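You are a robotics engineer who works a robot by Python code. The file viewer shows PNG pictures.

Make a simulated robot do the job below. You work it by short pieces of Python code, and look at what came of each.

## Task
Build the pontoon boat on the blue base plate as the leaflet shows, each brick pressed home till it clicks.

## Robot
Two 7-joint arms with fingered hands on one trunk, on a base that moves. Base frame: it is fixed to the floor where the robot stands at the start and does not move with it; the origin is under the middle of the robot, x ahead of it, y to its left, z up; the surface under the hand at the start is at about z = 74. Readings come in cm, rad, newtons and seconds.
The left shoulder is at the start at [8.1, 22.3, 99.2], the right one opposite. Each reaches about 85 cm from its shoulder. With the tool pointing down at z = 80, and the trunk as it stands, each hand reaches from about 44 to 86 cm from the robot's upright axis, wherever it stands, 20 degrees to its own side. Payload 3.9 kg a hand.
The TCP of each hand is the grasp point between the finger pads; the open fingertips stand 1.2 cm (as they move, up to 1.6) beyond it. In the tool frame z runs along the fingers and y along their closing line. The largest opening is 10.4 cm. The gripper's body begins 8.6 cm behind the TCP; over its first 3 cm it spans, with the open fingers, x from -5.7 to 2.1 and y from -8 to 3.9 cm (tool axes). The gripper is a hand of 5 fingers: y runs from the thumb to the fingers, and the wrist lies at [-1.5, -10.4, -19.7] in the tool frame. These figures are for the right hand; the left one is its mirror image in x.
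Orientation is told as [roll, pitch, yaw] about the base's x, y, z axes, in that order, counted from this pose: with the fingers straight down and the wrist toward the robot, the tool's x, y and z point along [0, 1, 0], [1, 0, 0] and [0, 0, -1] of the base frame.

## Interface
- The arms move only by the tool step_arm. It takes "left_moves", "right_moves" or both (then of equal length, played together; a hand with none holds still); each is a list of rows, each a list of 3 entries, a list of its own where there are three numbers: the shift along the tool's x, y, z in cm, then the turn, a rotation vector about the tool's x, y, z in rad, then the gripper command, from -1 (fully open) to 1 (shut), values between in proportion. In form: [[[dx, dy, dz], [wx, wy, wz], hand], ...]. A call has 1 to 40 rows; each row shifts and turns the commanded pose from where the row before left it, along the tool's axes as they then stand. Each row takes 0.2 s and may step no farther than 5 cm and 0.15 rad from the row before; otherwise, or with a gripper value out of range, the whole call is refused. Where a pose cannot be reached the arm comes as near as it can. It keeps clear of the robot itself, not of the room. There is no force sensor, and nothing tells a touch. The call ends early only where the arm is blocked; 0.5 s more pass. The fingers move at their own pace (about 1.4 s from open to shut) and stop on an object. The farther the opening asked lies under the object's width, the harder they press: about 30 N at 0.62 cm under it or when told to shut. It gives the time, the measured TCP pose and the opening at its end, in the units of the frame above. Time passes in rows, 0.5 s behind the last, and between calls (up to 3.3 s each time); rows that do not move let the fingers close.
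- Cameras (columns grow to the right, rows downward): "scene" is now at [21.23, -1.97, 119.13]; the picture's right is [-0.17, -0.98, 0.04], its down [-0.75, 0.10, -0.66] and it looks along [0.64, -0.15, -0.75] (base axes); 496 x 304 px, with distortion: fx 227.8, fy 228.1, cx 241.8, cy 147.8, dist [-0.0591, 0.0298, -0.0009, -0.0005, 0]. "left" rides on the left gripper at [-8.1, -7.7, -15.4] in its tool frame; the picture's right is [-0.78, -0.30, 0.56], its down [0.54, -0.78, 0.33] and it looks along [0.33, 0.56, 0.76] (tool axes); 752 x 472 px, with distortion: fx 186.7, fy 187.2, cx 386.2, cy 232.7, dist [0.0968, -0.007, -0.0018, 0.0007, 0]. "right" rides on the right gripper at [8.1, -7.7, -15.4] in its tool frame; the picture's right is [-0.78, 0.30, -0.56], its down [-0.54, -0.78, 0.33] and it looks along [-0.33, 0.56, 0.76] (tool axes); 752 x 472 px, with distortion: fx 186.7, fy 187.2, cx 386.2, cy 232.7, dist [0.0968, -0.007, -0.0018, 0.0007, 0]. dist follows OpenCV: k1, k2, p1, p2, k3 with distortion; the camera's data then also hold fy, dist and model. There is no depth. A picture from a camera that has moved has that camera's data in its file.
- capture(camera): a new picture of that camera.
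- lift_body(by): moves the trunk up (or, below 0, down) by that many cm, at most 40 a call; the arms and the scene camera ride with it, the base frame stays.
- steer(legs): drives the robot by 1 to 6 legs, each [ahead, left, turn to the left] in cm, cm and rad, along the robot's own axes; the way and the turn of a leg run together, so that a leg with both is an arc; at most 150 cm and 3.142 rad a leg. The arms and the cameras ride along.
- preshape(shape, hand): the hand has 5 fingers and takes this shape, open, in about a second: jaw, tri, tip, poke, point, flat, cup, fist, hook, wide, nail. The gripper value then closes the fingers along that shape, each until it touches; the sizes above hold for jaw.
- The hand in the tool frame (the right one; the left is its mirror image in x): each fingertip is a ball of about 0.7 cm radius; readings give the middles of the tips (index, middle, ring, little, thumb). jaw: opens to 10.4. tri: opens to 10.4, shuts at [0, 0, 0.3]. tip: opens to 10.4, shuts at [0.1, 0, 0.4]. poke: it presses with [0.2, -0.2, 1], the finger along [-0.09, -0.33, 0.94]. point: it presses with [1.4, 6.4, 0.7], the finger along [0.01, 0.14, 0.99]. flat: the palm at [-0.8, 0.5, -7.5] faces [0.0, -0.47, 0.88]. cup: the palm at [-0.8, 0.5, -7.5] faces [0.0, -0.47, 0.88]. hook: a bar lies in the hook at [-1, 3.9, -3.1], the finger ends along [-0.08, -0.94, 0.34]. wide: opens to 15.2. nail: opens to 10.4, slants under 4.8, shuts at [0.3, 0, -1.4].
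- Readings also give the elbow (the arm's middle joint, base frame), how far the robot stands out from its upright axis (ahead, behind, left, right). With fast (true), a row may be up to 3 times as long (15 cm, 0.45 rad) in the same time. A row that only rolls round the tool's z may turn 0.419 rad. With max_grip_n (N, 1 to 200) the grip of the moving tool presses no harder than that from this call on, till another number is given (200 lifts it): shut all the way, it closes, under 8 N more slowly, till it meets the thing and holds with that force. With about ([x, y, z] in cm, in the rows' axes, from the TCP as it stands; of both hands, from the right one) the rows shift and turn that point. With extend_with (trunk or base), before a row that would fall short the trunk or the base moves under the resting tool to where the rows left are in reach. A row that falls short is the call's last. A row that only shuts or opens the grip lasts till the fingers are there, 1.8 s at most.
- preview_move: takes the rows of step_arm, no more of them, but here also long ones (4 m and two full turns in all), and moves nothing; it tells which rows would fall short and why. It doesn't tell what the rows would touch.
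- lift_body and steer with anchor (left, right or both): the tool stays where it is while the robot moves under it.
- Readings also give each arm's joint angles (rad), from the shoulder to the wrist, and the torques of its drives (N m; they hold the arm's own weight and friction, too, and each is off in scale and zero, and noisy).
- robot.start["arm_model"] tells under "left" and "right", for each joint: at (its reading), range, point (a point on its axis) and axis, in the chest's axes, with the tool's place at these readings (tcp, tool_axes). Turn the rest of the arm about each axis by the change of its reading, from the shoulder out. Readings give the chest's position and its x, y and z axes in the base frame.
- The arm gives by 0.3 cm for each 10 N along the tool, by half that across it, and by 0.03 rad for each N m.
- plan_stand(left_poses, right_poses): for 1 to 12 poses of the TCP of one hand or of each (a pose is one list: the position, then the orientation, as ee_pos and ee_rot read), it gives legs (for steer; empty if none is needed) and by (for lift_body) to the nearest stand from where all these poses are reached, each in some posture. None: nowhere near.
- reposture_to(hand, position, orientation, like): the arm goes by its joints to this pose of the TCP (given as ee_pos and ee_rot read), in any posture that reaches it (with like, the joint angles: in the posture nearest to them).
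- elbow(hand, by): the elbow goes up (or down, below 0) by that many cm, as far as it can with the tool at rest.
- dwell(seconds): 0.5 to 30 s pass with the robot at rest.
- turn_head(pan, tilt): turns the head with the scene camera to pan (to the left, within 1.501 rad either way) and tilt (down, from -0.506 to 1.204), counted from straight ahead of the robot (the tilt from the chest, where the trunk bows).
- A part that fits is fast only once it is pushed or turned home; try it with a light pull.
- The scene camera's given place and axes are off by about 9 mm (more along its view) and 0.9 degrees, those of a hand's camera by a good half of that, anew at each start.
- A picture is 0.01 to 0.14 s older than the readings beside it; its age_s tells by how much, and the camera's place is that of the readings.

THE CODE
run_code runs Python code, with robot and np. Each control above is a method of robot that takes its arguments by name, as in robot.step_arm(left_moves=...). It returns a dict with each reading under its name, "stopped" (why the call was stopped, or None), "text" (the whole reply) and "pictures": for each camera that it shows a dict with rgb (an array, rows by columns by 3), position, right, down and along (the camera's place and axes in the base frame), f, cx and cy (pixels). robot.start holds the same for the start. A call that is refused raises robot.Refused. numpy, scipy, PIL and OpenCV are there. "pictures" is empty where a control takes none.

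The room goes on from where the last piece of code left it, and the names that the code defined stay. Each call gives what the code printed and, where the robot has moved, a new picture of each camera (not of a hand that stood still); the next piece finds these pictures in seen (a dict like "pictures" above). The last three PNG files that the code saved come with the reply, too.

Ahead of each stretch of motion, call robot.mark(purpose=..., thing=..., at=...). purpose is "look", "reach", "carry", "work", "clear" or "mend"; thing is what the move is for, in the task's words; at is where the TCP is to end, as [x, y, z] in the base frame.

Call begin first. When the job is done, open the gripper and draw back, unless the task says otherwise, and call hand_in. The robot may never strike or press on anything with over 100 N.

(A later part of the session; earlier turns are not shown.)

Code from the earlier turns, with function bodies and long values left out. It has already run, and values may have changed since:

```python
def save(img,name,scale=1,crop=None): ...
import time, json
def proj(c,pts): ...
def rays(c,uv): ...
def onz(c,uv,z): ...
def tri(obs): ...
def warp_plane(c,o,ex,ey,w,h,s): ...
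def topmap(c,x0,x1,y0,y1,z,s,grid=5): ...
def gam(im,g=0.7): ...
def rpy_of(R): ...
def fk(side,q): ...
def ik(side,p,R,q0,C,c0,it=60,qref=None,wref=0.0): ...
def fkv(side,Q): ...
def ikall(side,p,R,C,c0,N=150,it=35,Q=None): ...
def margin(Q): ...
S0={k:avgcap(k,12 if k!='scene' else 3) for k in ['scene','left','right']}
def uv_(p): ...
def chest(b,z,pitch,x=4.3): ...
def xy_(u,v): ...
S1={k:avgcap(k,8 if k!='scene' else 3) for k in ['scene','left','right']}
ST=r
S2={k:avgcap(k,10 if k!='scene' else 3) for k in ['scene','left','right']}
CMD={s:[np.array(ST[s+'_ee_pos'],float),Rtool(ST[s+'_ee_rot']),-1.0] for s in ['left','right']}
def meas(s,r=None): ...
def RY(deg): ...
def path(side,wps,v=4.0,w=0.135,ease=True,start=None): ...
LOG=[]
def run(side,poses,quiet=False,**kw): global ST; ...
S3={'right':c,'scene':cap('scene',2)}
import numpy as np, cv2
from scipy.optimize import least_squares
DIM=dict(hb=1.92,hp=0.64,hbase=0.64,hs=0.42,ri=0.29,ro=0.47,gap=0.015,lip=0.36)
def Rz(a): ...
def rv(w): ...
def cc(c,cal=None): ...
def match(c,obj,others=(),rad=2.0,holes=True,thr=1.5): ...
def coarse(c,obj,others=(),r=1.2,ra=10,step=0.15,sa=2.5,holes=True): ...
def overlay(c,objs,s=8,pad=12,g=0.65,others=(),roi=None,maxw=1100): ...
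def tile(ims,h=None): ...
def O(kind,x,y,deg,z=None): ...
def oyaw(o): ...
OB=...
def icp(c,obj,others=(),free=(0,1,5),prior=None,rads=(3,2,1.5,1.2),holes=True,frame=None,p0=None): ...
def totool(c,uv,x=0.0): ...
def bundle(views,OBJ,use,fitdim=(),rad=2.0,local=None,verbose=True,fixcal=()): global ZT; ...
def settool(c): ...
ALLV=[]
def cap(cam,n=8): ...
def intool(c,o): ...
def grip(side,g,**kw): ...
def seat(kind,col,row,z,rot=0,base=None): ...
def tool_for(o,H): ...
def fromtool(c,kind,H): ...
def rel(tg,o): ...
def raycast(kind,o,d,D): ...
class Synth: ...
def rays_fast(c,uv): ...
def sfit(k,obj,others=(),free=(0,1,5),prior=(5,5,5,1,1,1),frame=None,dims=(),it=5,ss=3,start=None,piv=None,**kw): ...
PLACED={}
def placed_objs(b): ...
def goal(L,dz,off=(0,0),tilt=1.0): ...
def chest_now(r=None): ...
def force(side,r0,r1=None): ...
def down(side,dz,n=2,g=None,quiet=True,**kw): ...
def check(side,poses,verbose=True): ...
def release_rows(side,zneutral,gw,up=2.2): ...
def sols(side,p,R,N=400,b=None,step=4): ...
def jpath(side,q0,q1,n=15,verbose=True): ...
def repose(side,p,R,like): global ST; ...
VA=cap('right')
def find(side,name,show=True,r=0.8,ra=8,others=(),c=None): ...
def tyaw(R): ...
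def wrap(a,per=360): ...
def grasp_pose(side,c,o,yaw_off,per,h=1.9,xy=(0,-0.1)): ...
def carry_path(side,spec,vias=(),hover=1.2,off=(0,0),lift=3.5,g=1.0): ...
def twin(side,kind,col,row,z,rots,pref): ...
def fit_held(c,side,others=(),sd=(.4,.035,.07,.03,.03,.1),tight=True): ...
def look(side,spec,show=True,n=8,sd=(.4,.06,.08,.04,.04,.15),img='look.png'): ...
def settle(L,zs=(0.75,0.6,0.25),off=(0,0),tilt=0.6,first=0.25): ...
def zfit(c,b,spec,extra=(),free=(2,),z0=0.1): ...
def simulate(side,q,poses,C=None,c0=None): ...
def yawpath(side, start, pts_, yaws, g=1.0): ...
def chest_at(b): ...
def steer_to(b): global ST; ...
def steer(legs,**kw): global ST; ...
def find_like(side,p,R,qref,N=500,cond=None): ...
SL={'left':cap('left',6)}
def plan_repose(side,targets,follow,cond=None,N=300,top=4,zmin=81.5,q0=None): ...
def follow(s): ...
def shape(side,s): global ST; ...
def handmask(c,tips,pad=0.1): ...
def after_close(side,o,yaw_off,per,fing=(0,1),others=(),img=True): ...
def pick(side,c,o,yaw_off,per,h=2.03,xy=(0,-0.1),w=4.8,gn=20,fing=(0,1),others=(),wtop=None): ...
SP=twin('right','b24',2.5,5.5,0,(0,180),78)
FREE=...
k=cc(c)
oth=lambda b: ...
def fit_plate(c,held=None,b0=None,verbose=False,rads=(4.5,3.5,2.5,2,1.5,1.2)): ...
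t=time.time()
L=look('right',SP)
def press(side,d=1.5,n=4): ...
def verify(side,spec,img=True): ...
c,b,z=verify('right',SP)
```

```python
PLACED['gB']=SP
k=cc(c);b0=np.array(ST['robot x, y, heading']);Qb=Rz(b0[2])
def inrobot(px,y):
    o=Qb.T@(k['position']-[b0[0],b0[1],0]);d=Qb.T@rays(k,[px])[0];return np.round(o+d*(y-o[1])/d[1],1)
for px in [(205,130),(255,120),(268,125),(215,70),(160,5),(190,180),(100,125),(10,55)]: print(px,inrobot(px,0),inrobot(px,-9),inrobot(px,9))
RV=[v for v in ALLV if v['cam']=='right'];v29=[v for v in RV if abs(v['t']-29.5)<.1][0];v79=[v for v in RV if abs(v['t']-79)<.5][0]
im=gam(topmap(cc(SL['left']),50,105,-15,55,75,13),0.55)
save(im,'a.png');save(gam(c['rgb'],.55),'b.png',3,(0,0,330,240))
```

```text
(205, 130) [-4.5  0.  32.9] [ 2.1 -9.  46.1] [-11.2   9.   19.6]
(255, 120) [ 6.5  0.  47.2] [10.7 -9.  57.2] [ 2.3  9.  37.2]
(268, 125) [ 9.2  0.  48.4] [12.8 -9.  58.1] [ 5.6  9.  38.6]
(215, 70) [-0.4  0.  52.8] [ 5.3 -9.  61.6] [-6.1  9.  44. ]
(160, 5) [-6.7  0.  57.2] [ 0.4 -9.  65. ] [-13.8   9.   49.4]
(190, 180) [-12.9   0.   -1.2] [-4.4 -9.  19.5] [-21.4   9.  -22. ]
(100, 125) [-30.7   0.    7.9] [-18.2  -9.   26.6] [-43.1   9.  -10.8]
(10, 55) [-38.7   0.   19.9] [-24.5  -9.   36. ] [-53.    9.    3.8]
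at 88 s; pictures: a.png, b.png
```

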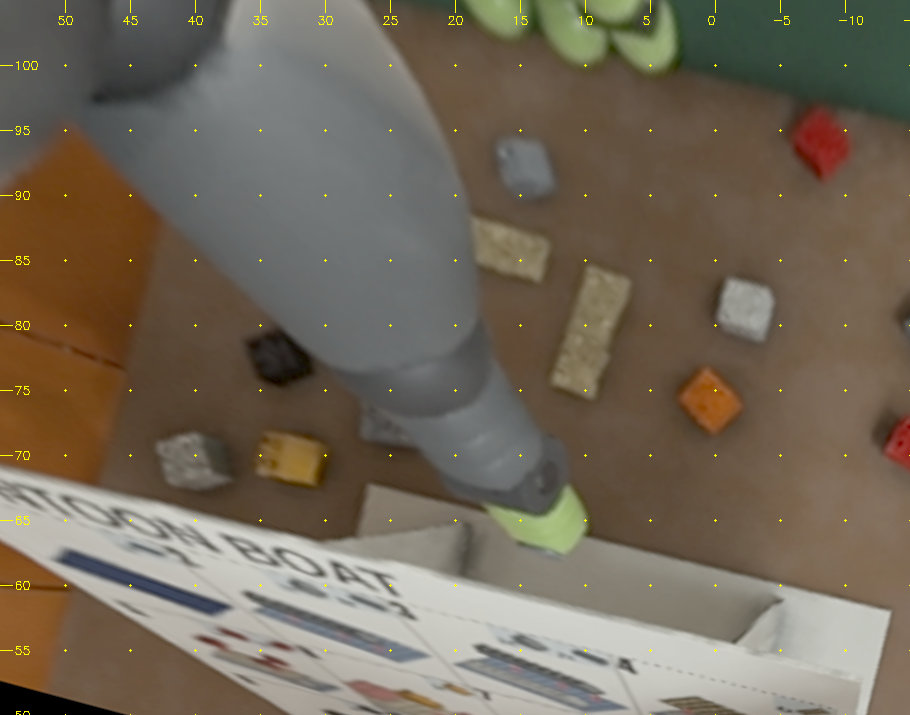

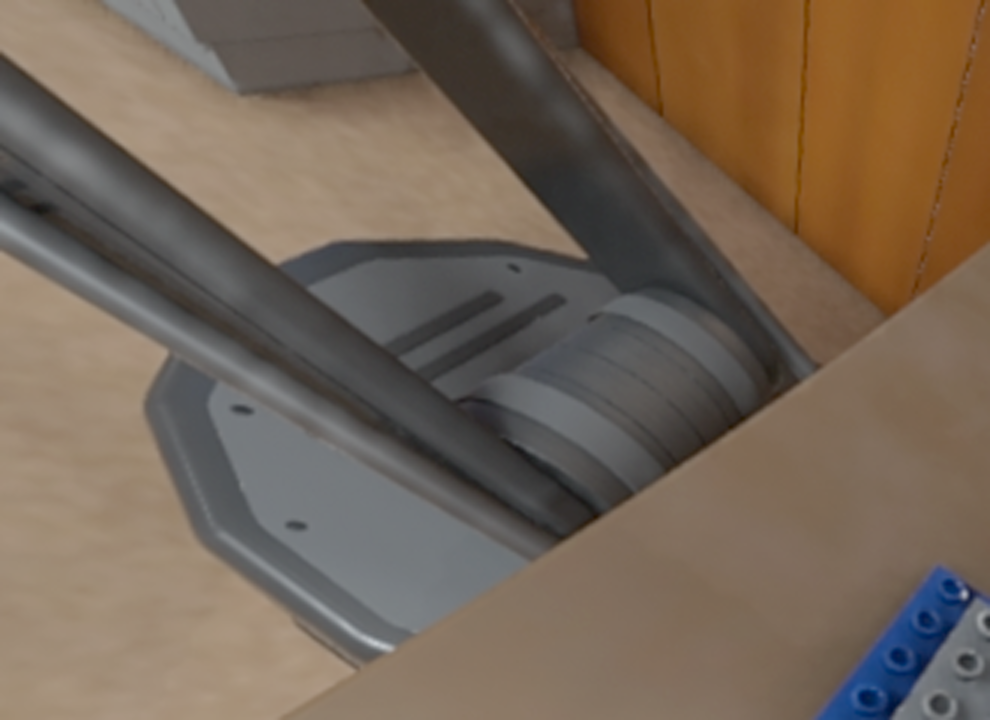

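```python
for px in [(880/3,318/3),(582/3,50/3),(240/3,93/3),(410/3,70/3)]:
    p=onz(k,[px],0)[0];print(np.round(p),np.round(uv_(p)))
for px in [(190/2.5,740/2.5),(215/2.5,690/2.5)]:
    p=onz(cc(S0['scene']),[px],0)[0];print('scene',np.round(p),np.round(uv_(p)))
# table corners / back edge
for cam,px in [(S1['scene'],(99,126)),(S1['scene'],(423,128)),(S0['left'],(299,379))]:
    p=onz(cc(cam),[px],74)[0];print('table',np.round(p),np.round(uv_(p)))
OB.update(gD=O('b24',74.5,25,0),bk=O('b22',77.7,33.7,30),ye=O('slope',69.8,32.3,-95),w3=O('b22',69.8,40.3,10),t2=O('p26',79.3,9.3,-15),t3=O('p26',86.5,17.8,78),w2=O('b22',81.3,-2.3,-5),r2=O('b22',93.3,-8,40),t4=O('p26',63,45,78),w4=O('b22',56,37.5,-20))
def multi(name,views,yaws,r=1.5):
    kind=OB[name][0];res=[]
    for a in yaws:
        tot=0;oo=[]
        for v in views:
            o,s_=coarse(cc(v),O(kind,OB[name][1][0],OB[name][1][1],a),r=r,ra=0,step=0.2,holes=False);tot+=s_;oo.append(o)
        res.append((tot,a,oo))
    res.sort(key=lambda x:-x[0]);tot,a,oo=res[0];pm=np.median([o[1] for o in oo],0)
    OB[name]=O(kind,pm[0],pm[1],a);print(name,np.round(pm[:2],1),np.round(uv_(pm),1),a,[np.round(o[1][:2],1).tolist() for o in oo],[(round(x[0],1),x[1]) for x in res[:3]])
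    return [overlay(cc(v),[o],s=7) for v,o in zip(views,oo)]
v32=PKc=[v for v in RV if abs(v['t']-32.3)<.2][0]
ims=multi('gD',[VA,v29,v32],range(0,180,6))+multi('bk',[v29,SL['left']],range(0,90,6))+multi('ye',[v29,SL['left']],range(-130,-60,5))
ims2=multi('w3',[v29,SL['left']],range(0,90,6))+multi('t2',[v79],range(-30,0,2))+multi('t3',[v79],range(60,95,2))+multi('s2',[v79],range(-90,-60,3))+multi('w2',[v79],range(-45,45,3))+multi('r2',[SL['left']],range(0,90,5))
ims2+=multi('t4',[S1['scene']],range(60,95,2))+multi('w4',[S2['scene']],range(0,90,5))
save(tile(ims,200),'a.png');save(tile(ims2,170),'b.png')
```

```text
[17. 68.  0.] [ 2. 70.]
[-27.  81.   0.] [-44.  73.]
[-38.  39.   0.] [-46.  30.]
[-34.  57.  -0.] [-46.  48.]
scene [47. 60.  0.] [33. 68.]
scene [54. 57.  0.] [40. 68.]
table [104.  42.  74.] [92. 64.]
table [  80. -102.   74.] [101. -82.]
table [49. 52. 74.] [37. 62.]
gD [74.8 25.1] [67.4 40.9] 174 [[74.8, 25.1], [75.0, 25.5], [74.6, 25.1]] [(np.float64(5.3), 174), (np.float64(5.2), 168), (np.float64(5.1), 0)]
bk [77.9 33.8] [68.5 50.1] 42 [[78.2, 34.2], [77.6, 33.4]] [(np.float64(4.3), 42), (np.float64(4.3), 36), (np.float64(4.3), 48)]
ye [70.  32.9] [61.  47.5] -100 [[70.3, 33.2], [69.7, 32.6]] [(np.float64(6.3), -100), (np.float64(6.1), -95), (np.float64(6.1), -105)]
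w3 [69.8 40.4] [59.2 54.7] 18 [[70.1, 40.8], [69.5, 40.0]] [(np.float64(5.2), 18), (np.float64(5.2), 12), (np.float64(5.1), 24)]
t2 [80.2 10. ] [76.  27.4] -18 [[80.2, 10.0]] [(np.float64(3.4), -18), (np.float64(3.2), -16), (np.float64(3.2), -20)]
t3 [87.4 18.5] [81.1 37.3] 74 [[87.4, 18.5]] [(np.float64(3.8), 74), (np.float64(3.7), 72), (np.float64(3.3), 76)]
s2 [92.8 14.8] [87.2 34.8] -72 [[92.8, 14.8]] [(np.float64(2.6), -72), (np.float64(2.6), -75), (np.float64(2.6), -78)]
w2 [81.6 -2.4] [80.1 15.6] -18 [[81.6, -2.4]] [(np.float64(3.7), -18), (np.float64(3.7), -15), (np.float64(3.6), -12)]
r2 [93.8 -8.3] [93.3 12.5] 45 [[93.8, -8.3]] [(np.float64(2.6), 45), (np.float64(2.6), 50), (np.float64(2.5), 55)]
t4 [63.1 43.5] [52.  56.3] 74 [[63.1, 43.5]] [(np.float64(3.8), 74), (np.float64(3.7), 72), (np.float64(3.6), 76)]
w4 [57.5 38.2] [47.7 49.9] 70 [[57.5, 38.2]] [(np.float64(3.0), 70), (np.float64(2.8), 65), (np.float64(2.8), 75)]
at 88 s; pictures: a.png, b.png
```

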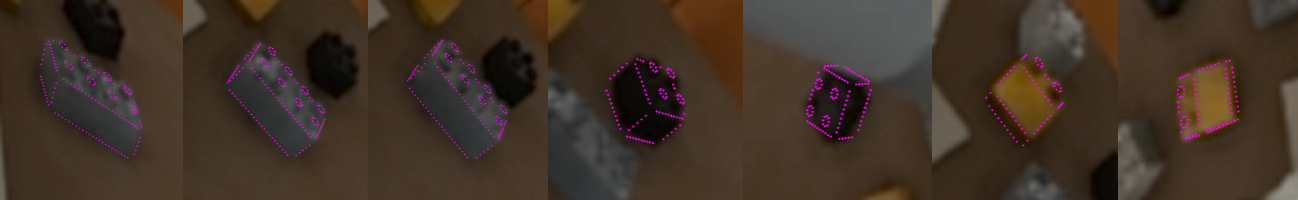

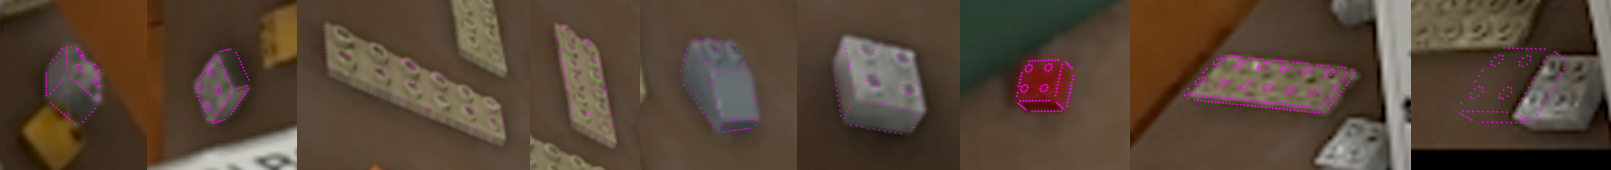

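```python
def arm_spheres(side,pts,p,R):
    sh,el,e2,wr=pts[:,1],pts[:,3],pts[:,4],pts[:,5];N=len(pts)
    s=np.linspace(0,1,7)[None,:,None]
    ua=sh[:,None]*(1-s)+el[:,None]*s; fa=el[:,None]*(1-s)+wr[:,None]*s
    m=1 if side=='right' else -1
    hp=np.array([[-1.5*m,-10.4,-19.7],[-1.5*m,-7.5,-15.5],[-1.5*m,-4.8,-12],[-1.5*m,-1.5,-8.5],[-1.5*m,1.8,-6],[8.6*m,-8.4,-16.5],[4.5*m,-10.5,-17.5],[0,-3.8,-4.5],[0,4,-3]])@R.T+p
    hr=np.array([4.2,4,3.6,4,3.6,3,2.5,1.7,2])
    S=np.concatenate([ua,fa,np.tile(hp,(N,1,1))],1)
    return S,np.r_[[6,6,6,6,6,5.5,5.2],[5.2,5.2,4.6,4.3,4,4,4.2],hr]
def drawarm(cs,r,sides=('right',),s=2.5):
    k=cc(cs);im=gam(cv2.resize(cs['rgb'],None,fx=s,fy=s,interpolation=cv2.INTER_CUBIC),.55).copy();C,c0=chest_now(r)
    for side in sides:
        t_,Rt,pts,_=fk(side,r[side+'_joint angles']);p,R=meas(side,r);S,rr=arm_spheres(side,(pts@C.T+c0)[None],p,R)
        for q,r_ in zip(S[0],rr):
            d=q-k['position'];D=np.linalg.norm(d);d/=D
            if d@k['along']<0.45 or D<r_*1.5: continue
            e1=np.cross(d,[0.3,0.5,0.8]);e1/=np.linalg.norm(e1);e2=np.cross(d,e1);th=np.arange(24)*np.pi/12
            u=(proj(k,q+r_*(np.cos(th)[:,None]*e1+np.sin(th)[:,None]*e2))+.5)*s;cv2.polylines(im,[u.astype(np.int32)],True,(255,0,255),1)
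    return im
cs=cap('scene',2);save(drawarm(cs,ST,('right','left')),'a.png')
r9=[l[3] for l in LOG if abs(l[3]['time_s']-8.2)<.1][0];save(drawarm(S3['scene'],r9,('right',),4)[300:900,1000:],'b.png')
```

```text
at 88 s; pictures: a.png, b.png
```

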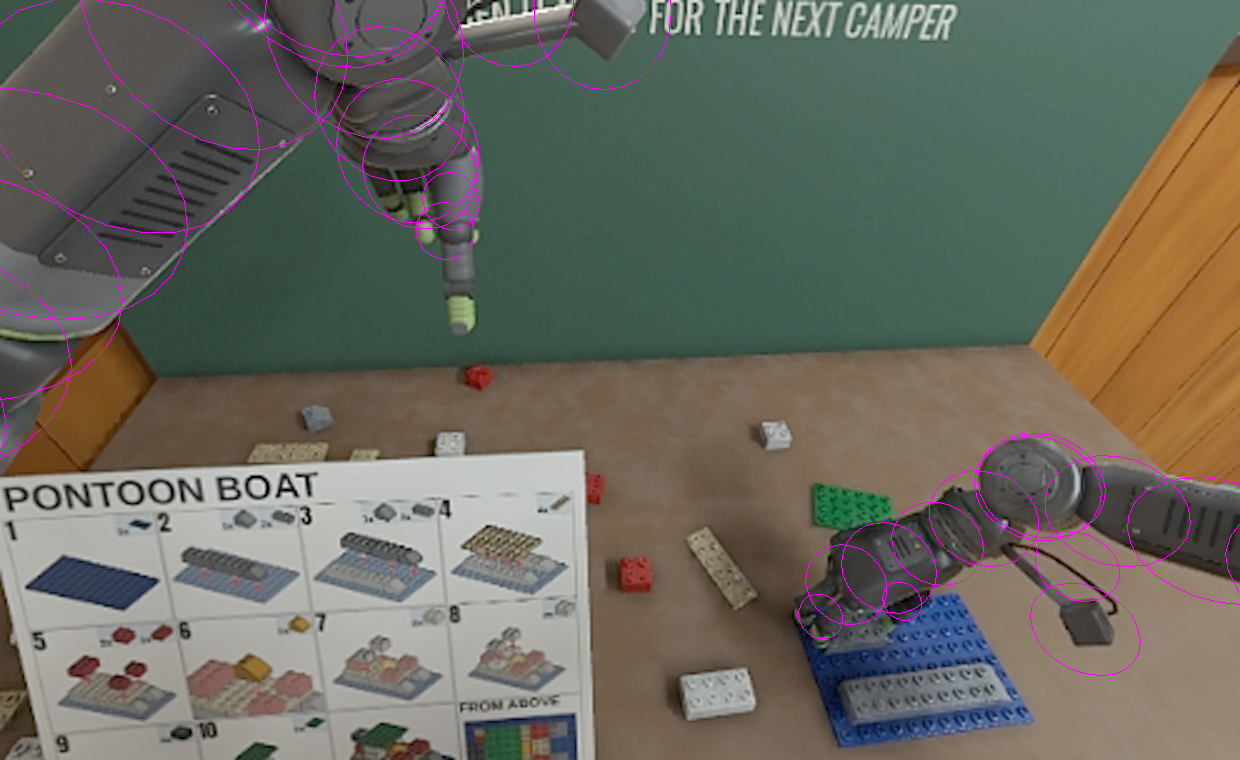

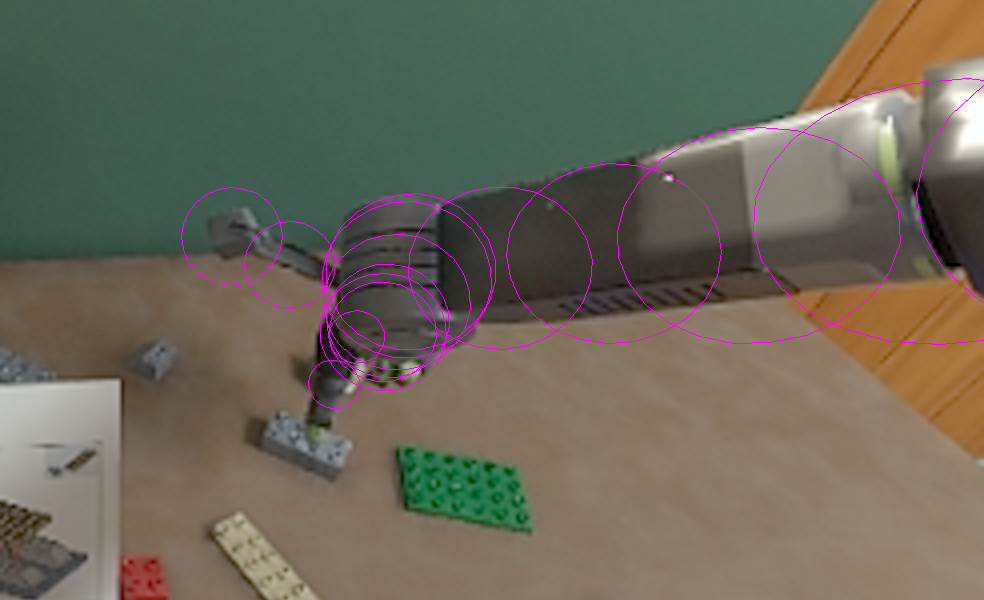

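```python
def sift_tri(a,b,roi_a=None,thr=0.6):
    ka,kb=cc(a),cc(b);s=cv2.SIFT_create(contrastThreshold=0.01)
    f=lambda c:s.detectAndCompute(cv2.resize(cv2.cvtColor(c['rgb'],cv2.COLOR_RGB2GRAY),None,fx=2,fy=2,interpolation=cv2.INTER_CUBIC),None)
    (pa,da),(pb,db)=f(a),f(b);out=[]
    for m,n in cv2.BFMatcher().knnMatch(da,db,k=2):
        if m.distance<0.75*n.distance:
            ua=np.array(pa[m.queryIdx].pt)/2-.25;ub=np.array(pb[m.trainIdx].pt)/2-.25
            if np.linalg.norm(ua-ub)<1.5: continue
            p,e=tri([(ka,ua),(kb,ub)])
            if np.abs(e).max()<thr: out.append(np.r_[uv_(p),p[2]])
    return np.array(out)
for a,b in [(S1['scene'],S2['scene']),(S2['scene'],cs),(S1['scene'],cs),(S2['left'],SL['left']),(S1['left'],S2['left']),(S1['right'],S2['right'])]:
    o_=sift_tri(a,b);w=o_[(o_[:,0]>85)&(o_[:,2]>85)]
    print(len(o_),len(w),np.round(np.percentile(w[:,0],[20,50,80]),1) if len(w) else None,np.round(np.median(w[:,1:],0)) if len(w) else None)
    w=o_[(o_[:,1]>60)];print('   left:',np.round(w[:6]).tolist())
for nm,obs in [('TL',[(S0['scene'],(35/5-.5,30+70/5-.5)),(S2['scene'],(40+83/6-.5,160+121/6-.5)),(S2['left'],(312,371)),(SL['left'],(276,400))]),
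 ('TR',[(S0['scene'],(1301/5-.5,30+160/5-.5)),(S0['left'],(290+1005/5-.5,150+43/5-.5)),(S2['scene'],(40+1439/6-.5,160+59/6-.5)),(S2['right'],(1057/5-.5,60+381/5-.5))]),
 ('BL',[(S0['scene'],(231/5-.5,30+858/5-.5)),(S0['left'],(290+303/5-.5,150+1003/5-.5)),(S2['left'],(413,432))]),
 ('BR',[(S0['scene'],(1230/5-.5,30+941/5-.5)),(S0['left'],(290+1354/5-.5,150+948/5-.5)),(S0['right'],(598/4-.5,745/4-.5))])]:
    p,e=tri([(cc(v),u) for v,u in obs]);print(nm,np.round(p,1),np.round(uv_(p),1),np.abs(e).max())
for px in [(285,207),(392,138),(209,267),(410,133)]: print(np.round(uv_(onz(cc(v29),[px],74.3)[0]),1))
```

```text
377 48 [96.6 96.8 97.2] [-31. 121.]
   left: [[51.0, 61.0, 74.0], [51.0, 61.0, 74.0], [55.0, 65.0, 71.0]]
504 82 [96.6 97.  97.3] [-30. 121.]
   left: [[1024.0, 991.0, -473.0], [105.0, 72.0, 66.0], [97.0, 65.0, 71.0], [97.0, 65.0, 71.0], [1013.0, 537.0, -225.0], [1142.0, 227.0, -305.0]]
325 45 [96.2 96.4 96.8] [-35. 121.]
   left: []
57 19 [96.5 96.5 96.6] [ 23. 121.]
   left: []
110 23 [97.6 98.  98.2] [ 25. 121.]
   left: []
187 137 [97.1 97.4 97.8] [-36. 122.]
   left: [[139.0, 195.0, -111.0]]
TL [ 64.   27.8 100.3] [56.3 41.2] 1.9
TR [ 54.3 -12.6 100.2] [55.7 -0.4] 1.1
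BL [49.4 31.  74.6] [41.4 41.1] 1.3
BR [39.6 -9.1 74.6] [40.6 -0.1] 0.7
[59.1  8.3]
[59.3 34.8]
[60.  -0.1]
[60.7 41.7]
at 88 s; pictures: none, as the robot has not moved
```

```python
TA=-np.degrees(np.arctan2(0.22,0.975))
def W3(u,v,z): return np.r_[xy_(u,v)/(0.975**2+0.22**2),z]
def quad(a,b,c,d,n=24,m=18):
    s,t=np.meshgrid(np.linspace(0,1,n),np.linspace(0,1,m));s=s[...,None];t=t[...,None]
    return ((a*(1-s)+b*s)*(1-t)+(d*(1-s)+c*s)*t).reshape(-1,3)
LEAF=np.vstack([quad(W3(56.3,41.7,100.6),W3(55.7,-0.5,100.6),W3(40.6,-0.4,74.4),W3(41.4,41.7,74.4),44,32)]+[quad(W3(41,v,74.3),W3(59.4,v,74.3),W3(54,v,97),W3(54,v,97),16,20) for v in (8.3,34.8)])
from scipy.spatial import cKDTree
KT=cKDTree(LEAF)
def obst(S):
    sh=S.shape[:-1];P=S.reshape(-1,3);u=0.975*P[:,0]-0.22*P[:,1];v=0.22*P[:,0]+0.975*P[:,1]
    return np.minimum(np.minimum(KT.query(P)[0],97-u),66.5-v).reshape(sh)
HP=np.array([[-1.5,-10.4,-19.7],[-1.5,-7.5,-15.5],[-1.5,-4.8,-12],[-1.5,-1.5,-8.5],[-1.5,1.5,-6.2],[8.4,-8.2,-16.3],[5.5,-10.3,-17.3],[2.5,-10.3,-17.5],[0,-3.9,-4.5],[0.5,4.4,-3.3],[0,3,0.3],[0,-3,0.3],[-3.8,2.5,-4.5]])
HR=np.array([4.2,3.8,3.5,3.9,3.4,2.2,1.8,1.8,1.5,1.2,0.9,0.9,1.5])
def hand_spheres(side,p,R): return (HP*[1 if side=='right' else -1,1,1])@R.T+p
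def arm_spheres(side,pts,p,R):
    sh,el,e2,wr=pts[:,1],pts[:,3],pts[:,4],pts[:,5];N=len(pts)
    s=np.linspace(0,1,7)[None,:,None];s2=np.linspace(0,1,6)[None,:,None]
    ua=sh[:,None]*(1-s)+el[:,None]*s; fa=np.concatenate([(el[:,None]+e2[:,None])/2,e2[:,None]*(1-s2)+wr[:,None]*s2],1)
    return np.concatenate([ua,fa,np.tile(hand_spheres(side,p,R),(N,1,1))],1),np.r_[[6,6,6,6,6,5.5,5.2],[5,4.6,4.4,4.2,4,4,4.2],HR]
def clear(side,pts,p,R,split=False):
    S,r_=arm_spheres(side,pts,np.asarray(p,float),R);d=obst(S)-r_
    return (d[:,:14].min(1),d[:,14:].min(1)) if split else d.min(1)
def simulate(side,q,poses,C=None,c0=None):
    if C is None: C,c0=chest_now()
    Qs=[];out=[]
    for p,R,g in poses:
        q,e,pts=ik(side,p,R,q,C,c0,it=25);a,h=clear(side,pts[None],p,R,True);Qs.append(q);out.append((a[0],h[0],e,margin(q[None])[0],pts[3,2]))
    return np.array(Qs),np.array(out)
def check(side,poses,verbose=True):
    Qs,out=simulate(side,np.array(ST[side+'_joint angles']),poses)
    print('clear arm %.1f hand %.1f | end arm %.1f hand %.1f | ikerr %.3f margin %.2f'%(out[:,0].min(),out[:,1].min(),out[-1,0],out[-1,1],out[:,2].max(),out[:,3].min()),'q end',np.round(Qs[-1],2),'elbow z',round(out[-1,4]))
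    return out
def jpath(side,q0,q1,n=15,verbose=True):
    C,c0=chest_now();Q=np.linspace(q0,q1,n);t_,Rt,pts,_=fkv(side,Q);P_=t_@C.T+c0;Rw=C@Rt;pts=pts@C.T+c0
    cl=np.array([clear(side,pts[i][None],P_[i],Rw[i])[0] for i in range(n)]);Rw=np.clip(Rw,-1,1)
    if verbose:
        for i in range(0,n,2): print(np.round(P_[i]),np.round(np.degrees(rpy_of(Rw[i]))),np.round(pts[i,3]),round(cl[i],1))
    return P_,Rw,cl
def RT(yaw,tilt=0,pitch=0): return RY(yaw)@rv([0,np.radians(tilt),0])@rv([np.radians(pitch),0,0])
OB['w4']=O('b22',56.3,36.8,-20)
GY={'gD':(90,180),'s2':(90,360),'t2':(0,180),'t3':(0,180),'t4':(0,180),'ye':(90,360),'w3':(0,90),'w4':(0,90),'bk':(0,90),'w2':(0,90),'r2':(0,90)}
for n,(off,per) in GY.items():
    o=OB[n];per=min(per,180)
    for a in np.arange(-180,180,per)+(oyaw(o)+off+180)%per:
        if abs(a-TA)>135: continue
        s=''
        for side in ('left','right'):
            s+=' '+side[0]+':'
            for tl in (-20,0,20):
                d=[(obst(hand_spheres(side,o[1]+[0,0,2+dz],RT(a,tl)))-HR).min() for dz in (0,4,8,12,20,28)];s+=' %4.1f/%4.1f'%(d[0],min(d))
        print(n,'yaw(table) %4d'%round(a-TA),s)
```

```text
gD yaw(table)  -83  l:  8.0/ 8.0  6.4/ 4.5  4.5/ 3.7 r:  7.0/ 7.0  5.2/ 5.2  3.7/ 2.9
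gD yaw(table)   97  l:  2.4/ 0.4  6.0/ 5.7  8.0/ 7.5 r:  1.4/-1.2  3.4/ 1.7  8.0/ 7.8
s2 yaw(table)   31  l:  5.1/ 5.1  4.5/ 4.5  4.0/ 4.0 r:  5.1/ 5.1  4.2/ 4.2  3.3/ 3.3
t2 yaw(table)   -5  l:  7.3/ 6.1  6.6/ 5.5  6.5/ 5.1 r:  7.2/ 5.9  6.4/ 5.3  6.8/ 4.8
t3 yaw(table)  -93  l:  2.9/ 2.9  9.6/ 9.6 12.5/10.5 r: -0.3/-0.3  4.8/ 4.8 10.9/10.9
t3 yaw(table)   87  l: 11.8/11.8  5.7/ 5.7  0.7/ 0.7 r:  9.8/ 8.9 10.4/10.4  4.1/ 4.1
t4 yaw(table)  -93  l: -3.9/-3.9 -4.3/-4.3 -4.7/-4.7 r: -4.1/-4.1 -4.5/-4.5 -4.8/-4.8
t4 yaw(table)   87  l:  2.9/ 2.9  1.1/ 1.1  0.8/-0.1 r:  3.4/ 3.4 -0.0/-0.0  2.5/ 0.9
ye yaw(table)    3  l:  0.9/ 0.9 -0.8/-1.6 -2.3/-2.3 r:  3.8/ 3.8  0.3/ 0.1 -2.9/-2.9
w3 yaw(table)  -59  l: -5.5/-5.5 -2.1/-2.1  1.3/ 1.3 r: -4.6/-4.6 -1.8/-1.8  1.3/ 1.3
w3 yaw(table)   31  l:  4.6/ 4.6  1.4/-0.5 -1.0/-1.0 r:  2.2/ 2.2  2.6/ 2.6 -2.4/-3.3
w3 yaw(table)  121  l:  0.1/-2.4  4.9/ 3.5  6.0/ 6.0 r: -0.1/-1.8  2.2/-0.4  5.3/ 5.0
w4 yaw(table)  -97  l:  2.0/ 1.0  1.5/ 1.2  1.3/ 1.3 r:  1.7/ 0.9  1.9/ 1.0  1.4/ 1.2
w4 yaw(table)   -7  l:  4.6/ 4.6  4.5/ 4.3  1.7/ 1.7 r:  1.6/ 1.6  1.7/ 1.1 -1.0/-1.0
w4 yaw(table)   83  l:  1.4/ 1.4 -0.7/-1.8 -2.7/-2.7 r:  1.4/ 1.4 -1.4/-1.4 -3.2/-3.5
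bk yaw(table) -125  l:  6.2/ 6.2  2.7/ 2.7 -0.3/-0.3 r:  6.8/ 6.8  2.9/ 2.9 -1.0/-1.0
bk yaw(table)  -35  l: -0.4/-0.4  5.0/ 4.1  2.4/-0.1 r: -1.5/-1.5  2.6/ 2.6  3.9/ 3.6
bk yaw(table)   55  l:  1.3/ 0.5  2.6/ 0.9  7.8/ 6.5 r:  1.1/-0.3  4.3/ 1.9  6.4/ 4.4
w2 yaw(table)  -95  l:  3.6/ 3.6 10.3/10.3 12.6/ 9.2 r:  0.6/ 0.6  5.6/ 5.6 11.6/11.6
w2 yaw(table)   -5  l: 11.3/10.3 10.6/ 9.7 10.3/ 9.3 r: 11.1/10.1 10.3/ 9.5  9.7/ 9.0
w2 yaw(table)   85  l: 11.8/11.1  7.1/ 7.1  2.1/ 2.1 r:  7.4/ 7.4 11.4/11.4  5.6/ 5.6
r2 yaw(table) -122  l: -12.9/-12.9 -7.3/-7.3 -1.5/-1.5 r: -14.2/-14.2 -10.0/-10.0 -4.8/-4.8
r2 yaw(table)  -32  l: -2.8/-2.8 -1.9/-1.9 -1.0/-1.0 r: -2.1/-2.1 -1.5/-1.5 -0.8/-0.8
r2 yaw(table)   58  l:  0.7/ 0.7 -1.2/-1.2 -5.5/-5.5 r: -0.8/-0.8 -2.3/-2.3 -3.5/-3.5
at 88 s; pictures: none, as the robot has not moved
```

```python
for z in (10,20,30):
    print(z,[np.round(Qb.T@(onz(k,[px],z)[0]-[b0[0],b0[1],0]))[:2].tolist() for px in [(49,135),(55,118),(110,81),(160,80),(70,180),(118,220)]],
      [np.round(onz(cc(S0['right']),[px],z)[0][:2]).tolist() for px in [(185,330),(160,305),(90,287),(178,365),(150,420),(70,468)]],[np.round(onz(cc(S0['left']),[px],z)[0][:2]).tolist() for px in [(514,420),(520,397),(560,389),(640,397),(715,425),(750,465)]])
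def base_of(u,v,h): return np.r_[W3(u,v,0)[:2],h+TA]
def evalstand(side,b,lift,p,R,dzs=(0,6),N=60):
    C,c0=chest(b,111.4+lift,0.1,0.0);Q,pts=ikall(side,p,R,C,c0,N=N,it=22)
    if not len(Q): return None
    ok=(Q[:,1]<1.57)
    if not ok.any(): return None
    Q,pts=Q[ok],pts[ok];a,h=clear(side,pts,p,R,True);m=margin(Q);s=np.minimum(a/15,m);i=s.argmax()
    return s[i],a[i],m[i],Q[i]
def search(side,p,R,us=(18,24,30),vs=(-16,-8,0,8,16,24),hs=(-15,0,15,30),lifts=(0,8,16),top=3,label=''):
    res=[]
    for u in us:
      for v in vs:
        for h in hs:
          b=base_of(u,v,h);sh=np.r_[b[:2],0]+Rz(np.radians(b[2]))@[4,22.3 if side=='left' else -22.3,0];w=p+R@[0,-10.4,-19.7]
          if np.linalg.norm((w-sh)[:2])>64: continue
          for l in lifts:
            r_=evalstand(side,b,l,p,R)
            if r_: res.append((r_[0],u,v,h,l)+r_[1:])
    res.sort(key=lambda r:-r[0])
    for l in lifts:
        for r_ in [x for x in res if x[4]==l][:top]: print(label,side,'uvh',r_[1:4],'lift',r_[4],'clear %.1f margin %.2f'%r_[5:7],np.round(r_[7],1))
    return res
t=time.time();RS={}
for n,side,ya in [('gD','right',97),('gD','left',-83),('s2','right',31),('s2','left',31)]:
    RS[n,side]=search(side,OB[n][1]+[0,0,2],RT(ya+TA),label=n,top=2)
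print(time.time()-t)
```

```text
10 [[-32.0, -10.0], [-34.0, -5.0], [-37.0, 14.0], [-33.0, 24.0], [-23.0, -18.0], [-11.0, -24.0]] [[21.0, -17.0], [26.0, -6.0], [25.0, 9.0], [12.0, -22.0], [1.0, -26.0], [-8.0, -18.0]] [[18.0, 18.0], [23.0, 12.0], [23.0, -1.0], [19.0, -18.0], [12.0, -26.0], [6.0, -26.0]]
20 [[-25.0, -13.0], [-27.0, -9.0], [-29.0, 7.0], [-25.0, 16.0], [-17.0, -21.0], [-7.0, -26.0]] [[22.0, -18.0], [26.0, -8.0], [26.0, 6.0], [14.0, -23.0], [3.0, -26.0], [-5.0, -19.0]] [[20.0, 16.0], [25.0, 10.0], [25.0, -2.0], [21.0, -17.0], [15.0, -25.0], [9.0, -24.0]]
30 [[-18.0, -17.0], [-20.0, -13.0], [-22.0, 0.0], [-18.0, 8.0], [-11.0, -24.0], [-2.0, -28.0]] [[22.0, -19.0], [26.0, -11.0], [26.0, 2.0], [15.0, -23.0], [6.0, -26.0], [-1.0, -20.0]] [[22.0, 13.0], [27.0, 9.0], [27.0, -2.0], [23.0, -16.0], [18.0, -23.0], [13.0, -22.0]]
gD right uvh (24, 24, 15) lift 0 clear 5.3 margin 0.37 [ 1.8  0.2 -2.2  1.5  2.1 -0.4 -0.5]
gD right uvh (30, 16, 15) lift 0 clear 5.3 margin 0.35 [ 1.8 -0.  -2.2  1.5  1.8 -0.3 -0.1]
gD right uvh (30, 16, 30) lift 8 clear 8.6 margin 0.58 [ 1.4  0.4 -2.   1.6  1.1 -0.4  0.3]
gD right uvh (18, 24, 30) lift 8 clear 8.0 margin 0.52 [ 1.5  0.6 -2.   1.4  1.9 -0.4 -0.6]
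gD right uvh (30, 16, 30) lift 16 clear 10.7 margin 0.74 [ 1.1  0.3 -1.8  1.4  1.1 -0.5  0.1]
gD right uvh (30, 24, 30) lift 16 clear 10.7 margin 0.73 [ 1.1  0.6 -1.8  1.6  0.9 -0.4  0.1]
gD left uvh (18, 8, 0) lift 0 clear 7.4 margin 0.51 [ 0.8  0.8 -0.5  1.3  1.6 -1.5 -1.3]
gD left uvh (24, 8, 15) lift 0 clear 7.4 margin 0.49 [ 0.9  0.6 -0.7  1.3 -1.6  1.5  1.8]
gD left uvh (30, 8, 30) lift 8 clear 7.3 margin 0.80 [ 1.2  0.5 -1.4  1.1  1.9 -1.2 -1.5]
gD left uvh (30, 8, 15) lift 8 clear 7.3 margin 0.60 [ 0.7  0.7 -0.7  1.4  1.5 -1.4 -1.4]
gD left uvh (30, 0, -15) lift 16 clear 8.3 margin 1.14 [ 0.4  1.4 -1.3  1.3 -0.4  0.8  0.9]
gD left uvh (30, 0, 0) lift 16 clear 7.7 margin 0.55 [ 1.2  1.1 -2.   1.2 -0.5  0.8  1.1]
s2 right uvh (30, 0, 30) lift 0 clear 5.2 margin 0.37 [ 1.6 -0.  -2.1  0.8  1.2 -0.8  1.2]
s2 right uvh (30, 8, 30) lift 0 clear 5.1 margin 0.46 [ 1.7  0.2 -2.1  1.3 -2.1  0.8 -1.7]
s2 right uvh (30, 24, 30) lift 8 clear 8.8 margin 0.66 [ 1.4  0.7 -1.9  1.6  0.6 -0.8  1.4]
s2 right uvh (30, 8, 30) lift 8 clear 8.6 margin 0.60 [ 1.4  0.2 -2.   1.1  0.8 -0.8  1.4]
s2 right uvh (30, 24, 30) lift 16 clear 11.8 margin 0.87 [ 1.1  0.6 -1.7  1.4  0.4 -0.7  1.4]
s2 right uvh (30, 16, 30) lift 16 clear 12.0 margin 0.77 [ 1.2  0.4 -1.8  1.2  0.5 -0.7  1.4]
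s2 left uvh (24, 24, -15) lift 0 clear 7.1 margin 0.47 [ 1.7  0.6 -2.1  1.5  0.9 -1.2  2. ]
s2 left uvh (24, 24, 0) lift 0 clear 6.8 margin 0.54 [ 1.6  0.2 -2.   1.2 -2.1  1.2 -1.3]
s2 left uvh (30, 16, 0) lift 8 clear 8.9 margin 0.55 [ 1.5  0.5 -2.   1.4  0.7 -1.1  1.9]
s2 left uvh (30, 8, -15) lift 8 clear 7.9 margin 0.69 [ 1.3  1.1 -1.9  1.7  0.6 -1.1  1.9]
s2 left uvh (24, 24, -15) lift 16 clear 9.9 margin 0.70 [ 1.2  0.5 -1.9  1.1  0.6 -1.1  2. ]
s2 left uvh (30, -8, -15) lift 16 clear 9.5 margin 0.65 [ 1.1  1.2 -1.9  1.3  0.5 -0.6  1.9]
8.136190176010132
at 88 s; pictures: none, as the robot has not moved
```

```python
def multi_stand(side,targets,us,vs,hs,lift,top=8):
    res=[]
    for u in us:
      for v in vs:
        for h in hs:
          b=base_of(u,v,h);rr=[]
          for p,R in targets:
              r_=evalstand(side,b,lift,p,R,N=70)
              if r_ is None: break
              rr.append(r_)
          else: res.append((min(r_[0] for r_ in rr),u,v,h,rr))
    res.sort(key=lambda r:-r[0])
    for r_ in res[:top]: print(r_[1:4],'score %.2f'%r_[0],[(round(x[1],1),round(x[2],2),np.round(x[3],1).tolist()) for x in r_[4]])
    return res
tD=(OB['gD'][1]+[0,0,2],RT(-83+TA));tS=(OB['s2'][1]+[0,0,2],RT(31+TA))
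tp1=(seat('b24',6.5,5.5,0)[1]+[0,0,2],RT(TA));tp2=(seat('slope',9.5,5.5,0)[1]+[0,0,2],RT(TA))
for lift in (0,8):
    print('lift',lift,'place');multi_stand('left',[tp1,tp2],(-6,0,6,12),(-48,-40,-32,-24,-16,-8),(-45,-30,-15,0),lift,top=6)
    print('D');multi_stand('left',[tD],(12,18,24,30),(-8,0,8,16),(-30,-15,0),lift,top=4)
    print('S');multi_stand('left',[tS],(18,24,30),(-8,0,8,16,24),(-30,-15,0),lift,top=4)
```

```text
lift 0 place
(-6, -48, 0) score 0.80 [(np.float64(21.6), np.float64(0.85), [1.4, 0.6, -1.7, 1.7, 0.7, -1.1, 1.3]), (np.float64(22.2), np.float64(0.8), [1.3, 0.5, -1.5, 1.6, 0.6, -1.2, 1.3])]
(-6, -40, 0) score 0.69 [(np.float64(19.3), np.float64(0.82), [1.5, 0.4, -1.7, 1.6, 0.7, -1.1, 1.4]), (np.float64(21.0), np.float64(0.69), [1.5, 0.3, -1.8, 1.5, 0.7, -1.2, 1.5])]
(-6, -40, -15) score 0.68 [(np.float64(16.6), np.float64(0.68), [1.4, 0.8, -1.7, 1.8, 0.7, -1.2, 1.6]), (np.float64(17.2), np.float64(0.75), [1.5, 0.7, -1.8, 1.8, 0.7, -1.3, 1.6])]
(-6, -16, -30) score 0.61 [(np.float64(10.2), np.float64(0.61), [1.5, 0.4, -1.8, 1.5, 0.8, -1.4, 1.8]), (np.float64(14.0), np.float64(0.63), [1.6, 0.3, -1.9, 1.3, -2.2, 1.3, -1.3])]
(-6, -48, -15) score 0.61 [(np.float64(19.5), np.float64(0.61), [0.6, 0.8, -0.7, 1.9, 0.4, -1.4, 1.0]), (np.float64(20.1), np.float64(0.65), [1.4, 0.9, -1.7, 1.9, 0.6, -1.2, 1.5])]
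(0, -48, 0) score 0.61 [(np.float64(18.1), np.float64(0.61), [1.0, 0.7, -1.1, 1.9, 0.5, -1.4, 1.1]), (np.float64(19.2), np.float64(0.65), [1.5, 0.6, -1.8, 1.9, 0.6, -1.2, 1.6])]
D
(18, 8, -30) score 0.50 [(np.float64(7.4), np.float64(0.54), [-0.5, 0.9, 0.8, 1.6, 1.7, -1.5, -1.3])]
(12, 8, -30) score 0.49 [(np.float64(7.4), np.float64(0.64), [-0.4, 1.1, 0.5, 1.4, 1.8, -1.4, -1.4])]
(12, 8, -15) score 0.49 [(np.float64(7.3), np.float64(0.59), [0.5, 1.1, -0.3, 1.2, -1.4, 1.4, 1.8])]
(12, 8, 0) score 0.47 [(np.float64(7.1), np.float64(0.82), [1.4, 0.8, -1.6, 1.0, -0.9, 1.2, 1.6])]
S
(24, 24, 0) score 0.47 [(np.float64(7.0), np.float64(0.5), [1.6, 0.2, -2.1, 1.2, -2.1, 1.2, -1.3])]
(18, 24, -30) score 0.45 [(np.float64(6.8), np.float64(0.45), [1.7, 0.9, -2.1, 1.5, 0.9, -1.2, 1.9])]
(30, 24, 0) score 0.45 [(np.float64(7.0), np.float64(0.45), [1.7, 0.3, -2.1, 1.5, 1.0, -1.2, 2.0])]
(24, 24, -15) score 0.45 [(np.float64(6.7), np.float64(0.52), [1.7, 0.6, -2.0, 1.5, -2.2, 1.3, -1.2])]
lift 8 place
(-6, -48, 0) score 0.84 [(np.float64(24.5), np.float64(0.84), [0.8, 0.5, -0.9, 1.5, 0.3, -1.2, 0.9]), (np.float64(24.6), np.float64(0.87), [1.2, 0.5, -1.6, 1.5, 0.5, -1.1, 1.3])]
(-6, -48, -15) score 0.76 [(np.float64(22.3), np.float64(0.76), [0.5, 0.8, -0.7, 1.8, 0.3, -1.2, 1.0]), (np.float64(22.1), np.float64(0.79), [1.2, 0.8, -1.7, 1.7, 0.5, -1.1, 1.5])]
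(-6, -40, -15) score 0.73 [(np.float64(18.7), np.float64(0.78), [1.3, 0.7, -1.8, 1.7, 0.5, -1.1, 1.6]), (np.float64(19.2), np.float64(0.73), [1.0, 0.6, -1.3, 1.6, 0.4, -1.3, 1.4])]
(0, -40, 0) score 0.72 [(np.float64(17.6), np.float64(0.79), [1.2, 0.5, -1.6, 1.7, 0.4, -1.2, 1.5]), (np.float64(18.7), np.float64(0.72), [1.3, 0.3, -1.8, 1.6, 0.5, -1.2, 1.6])]
(0, -48, 0) score 0.70 [(np.float64(21.1), np.float64(0.76), [0.8, 0.6, -1.1, 1.8, 0.3, -1.2, 1.1]), (np.float64(22.7), np.float64(0.7), [0.8, 0.5, -1.1, 1.7, 0.2, -1.3, 1.0])]
(-6, -32, -15) score 0.68 [(np.float64(17.3), np.float64(0.68), [1.4, 0.5, -1.9, 1.5, 0.6, -1.1, 1.7]), (np.float64(18.0), np.float64(0.76), [1.2, 0.4, -1.6, 1.4, 0.5, -1.2, 1.6])]
D
(30, 0, 0) score 0.51 [(np.float64(7.6), np.float64(0.74), [1.3, 1.3, -1.8, 1.4, -0.8, 0.9, 1.3])]
(12, 8, -30) score 0.50 [(np.float64(7.5), np.float64(0.66), [1.2, 1.5, -1.9, 1.2, -0.4, 0.8, 1.2])]
(12, 8, -15) score 0.49 [(np.float64(7.3), np.float64(0.95), [1.2, 1.2, -1.6, 1.1, -0.7, 1.0, 1.4])]
(30, 16, -30) score 0.49 [(np.float64(7.3), np.float64(0.5), [-0.5, 0.4, 0.7, 2.0, -1.8, 1.5, 1.8])]
S
(30, 8, -30) score 0.63 [(np.float64(9.7), np.float64(0.63), [1.1, 1.4, -1.8, 1.9, 0.5, -1.1, 2.1])]
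(24, 8, -30) score 0.62 [(np.float64(9.4), np.float64(0.68), [1.3, 1.3, -1.9, 1.7, 0.6, -1.0, 1.9])]
(24, 16, -30) score 0.61 [(np.float64(9.3), np.float64(0.61), [1.4, 1.2, -2.0, 1.7, 0.6, -1.1, 2.0])]
(24, 16, -15) score 0.57 [(np.float64(8.5), np.float64(0.68), [1.4, 0.8, -1.9, 1.4, 0.7, -1.1, 1.9])]
at 88 s; pictures: none, as the robot has not moved
```

```python
vb=[v for v in RV if abs(v['t']-69.6)<.2][0];kb=cc(vb)
for px in [(345,145),(262,72),(397,82),(350,32),(460,120),(455,165),(490,172)]:
    p=onz(kb,[px],0)[0];print(px,np.round(uv_(p)))
def floormap(c,s=3):
    return gam(warp_plane(cc(c),W3(100,100,0),W3(0,-1,0),W3(-1,0,0),300,260,s),.6)
im=np.hstack([floormap(vb,2.5),floormap(c,2.5)]).copy()
for x0 in (0,750):
  for u in range(-150,101,50):
    for v in range(-200,101,50):
        cv2.circle(im,(x0+int((100-v)*2.5),int((100-u)*2.5)),2,(255,255,0),-1);cv2.putText(im,'%d,%d'%(u,v),(x0+int((100-v)*2.5)+3,int((100-u)*2.5)-3),0,.35,(255,255,0))
save(im,'a.png')
```

```text
(345, 145) [-57. -57.]
(262, 72) [ -57. -110.]
(397, 82) [-179.  -55.]
(350, 32) [-171. -107.]
(460, 120) [-245.   36.]
(455, 165) [-150.   43.]
(490, 172) [-206.  107.]
at 88 s; pictures: a.png
```

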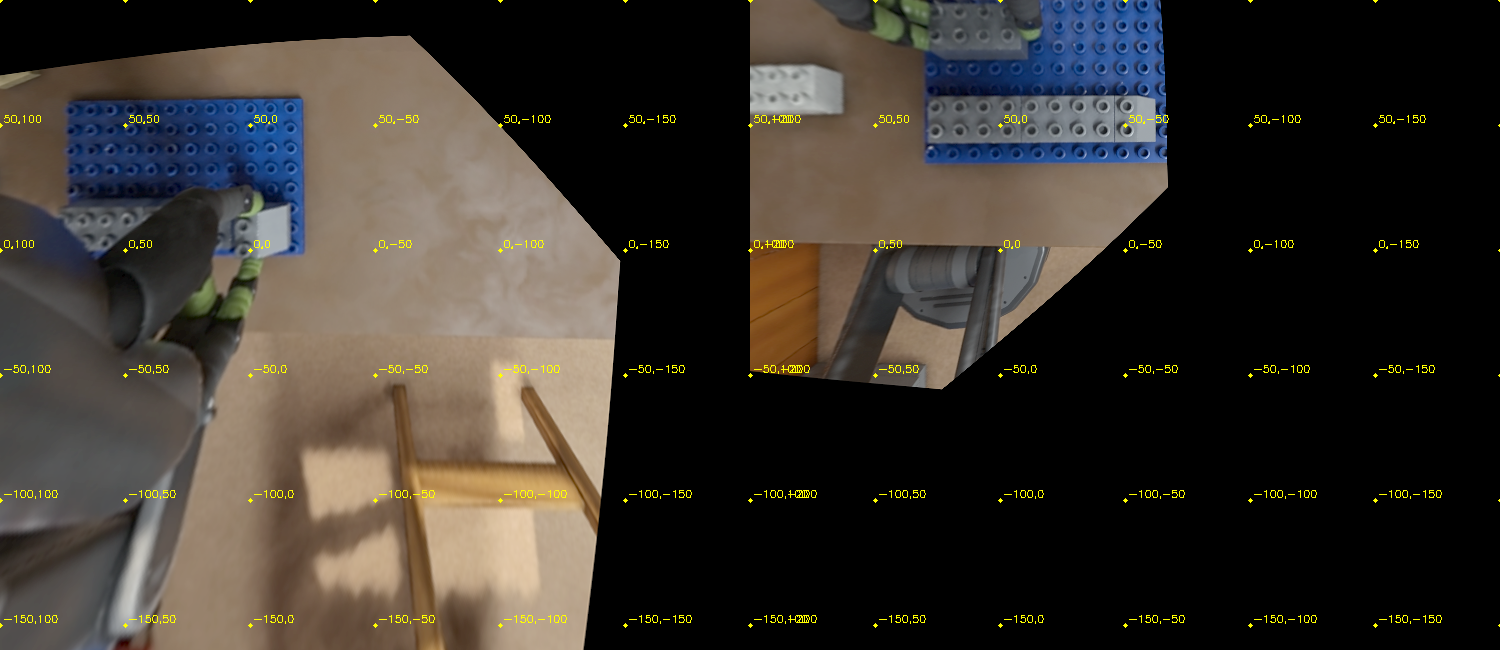

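```python
def chain(side,steps,q=None,b=None,lift=0,start=None,trunk=None,verbose=True):
    q=np.array(ST[side+'_joint angles']) if q is None else q
    b0=np.array(ST['robot x, y, heading']);b=np.r_[b0[:2],np.degrees(b0[2])] if b is None else b
    def ch(b):
        C,c0=chest_at(b);return C,c0+[0,0,lift]
    cur=start or (CMD[side][0]+[0,0,lift],CMD[side][1],0);worst=[99,99,0,9]
    for kind,arg in steps:
        if kind=='base':
            b1=base_of(*arg);cl=[]
            for s in np.linspace(0,1,10):
                C,c0=ch(b*(1-s)+b1*s);t_,Rt,pts,_=fk(side,q);cl.append(clear(side,(pts@C.T+c0)[None],C@t_+c0,C@Rt)[0])
            Q=Rz(np.radians(b1[2]-b[2]));cur=(np.r_[b1[:2],0]+Q@(cur[0]-np.r_[b[:2],0]),Q@cur[1],0);b=b1;worst[0]=min(worst[0],min(cl))
            if verbose: print('base',arg,'clear %.1f'%min(cl),'tcp uv',np.round(uv_(cur[0])),round(cur[0][2]),'yaw',round(tyaw(cur[1])-TA))
        else:
            ps=path(side,[(p,R,0) for p,R in arg],start=cur);Qs,o=simulate(side,q,ps,*ch(b));q=Qs[-1];cur=ps[-1]
            worst=[min(worst[0],o[:,0].min()),min(worst[1],o[:,1].min()),max(worst[2],o[:,2].max()),min(worst[3],o[:,3].min())]
            if verbose: print(kind,len(ps),'arm %.1f hand %.1f err %.3f margin %.2f/%.2f'%(o[:,0].min(),o[:,1].min(),o[:,2].max(),o[:,3].min(),o[-1,3]),np.round(q,2),'elz',round(o[-1,4]))
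    return worst,q
def T_(u,v,z,yaw,tilt=0,pitch=0): return (W3(u,v,z),RT(yaw+TA,tilt,pitch))
def above(t,dz): return (t[0]+[0,0,dz],t[1])
steps=[('base',(16,8,-30)),('toD',[T_(67.4,40.9,102,-83),above(tD,5),tD]),('upD',[above(tD,18),T_(69,34,106,-75)]),('base',(-2,-18,-30)),
('place',[T_(52,-22,92,-25),above(tp1,4),tp1]),('up',[above(tp1,6),T_(50,-18,100,0),T_(54,-2,108,10)]),('base',(24,10,-30)),('toS',[T_(84,33,95,28),above(tS,5),tS]),('upS',[above(tS,8),T_(80,24,106,15)]),('base',(-2,-18,-30)),('place',[T_(50,-28,92,5),above(tp2,4),tp2])]
_=chain('left',steps,lift=8)
```

```text
base (16, 8, -30) clear 14.4 tcp uv [ 60. -17.] 119 yaw -30
toD 24 arm 4.4 hand 4.4 err 0.000 margin 0.00/0.10 [ 1.17  1.61 -1.92  1.39  2.76 -0.77 -1.97] elz 118
upD 10 arm 4.4 hand 4.5 err 0.000 margin 0.19/0.66 [ 1.26  1.87 -1.06  1.78  2.2  -1.24 -0.9 ] elz 123
base (-2, -18, -30) clear 4.2 tcp uv [51.  8.] 106 yaw -75
place 15 arm 8.7 hand 3.7 err 0.000 margin 0.36/0.48 [ 0.95  0.43 -1.26  1.55  0.28 -1.53  1.59] elz 99
up 14 arm 8.6 hand 6.2 err 0.000 margin 0.05/0.21 [ 1.11  1.41 -0.63  2.19  1.07 -1.8   1.26] elz 117
base (24, 10, -30) clear 6.3 tcp uv [80. 26.] 108 yaw 10
toS 11 arm 5.9 hand 4.5 err 0.000 margin 0.27/0.86 [ 0.62  1.27 -1.03  1.66  0.52 -1.15  1.75] elz 109
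upS 10 arm 6.9 hand 4.5 err 0.000 margin 0.12/0.12 [ 1.12  1.31 -0.69  2.19  0.98 -1.89  1.39] elz 115
base (-2, -18, -30) clear 4.3 tcp uv [54. -4.] 106 yaw 15
place 14 arm 8.7 hand 5.5 err 0.000 margin 0.00/0.51 [ 1.04  0.3  -1.34  1.39  0.33 -1.5   1.62] elz 100
at 88 s; pictures: none, as the robot has not moved
```

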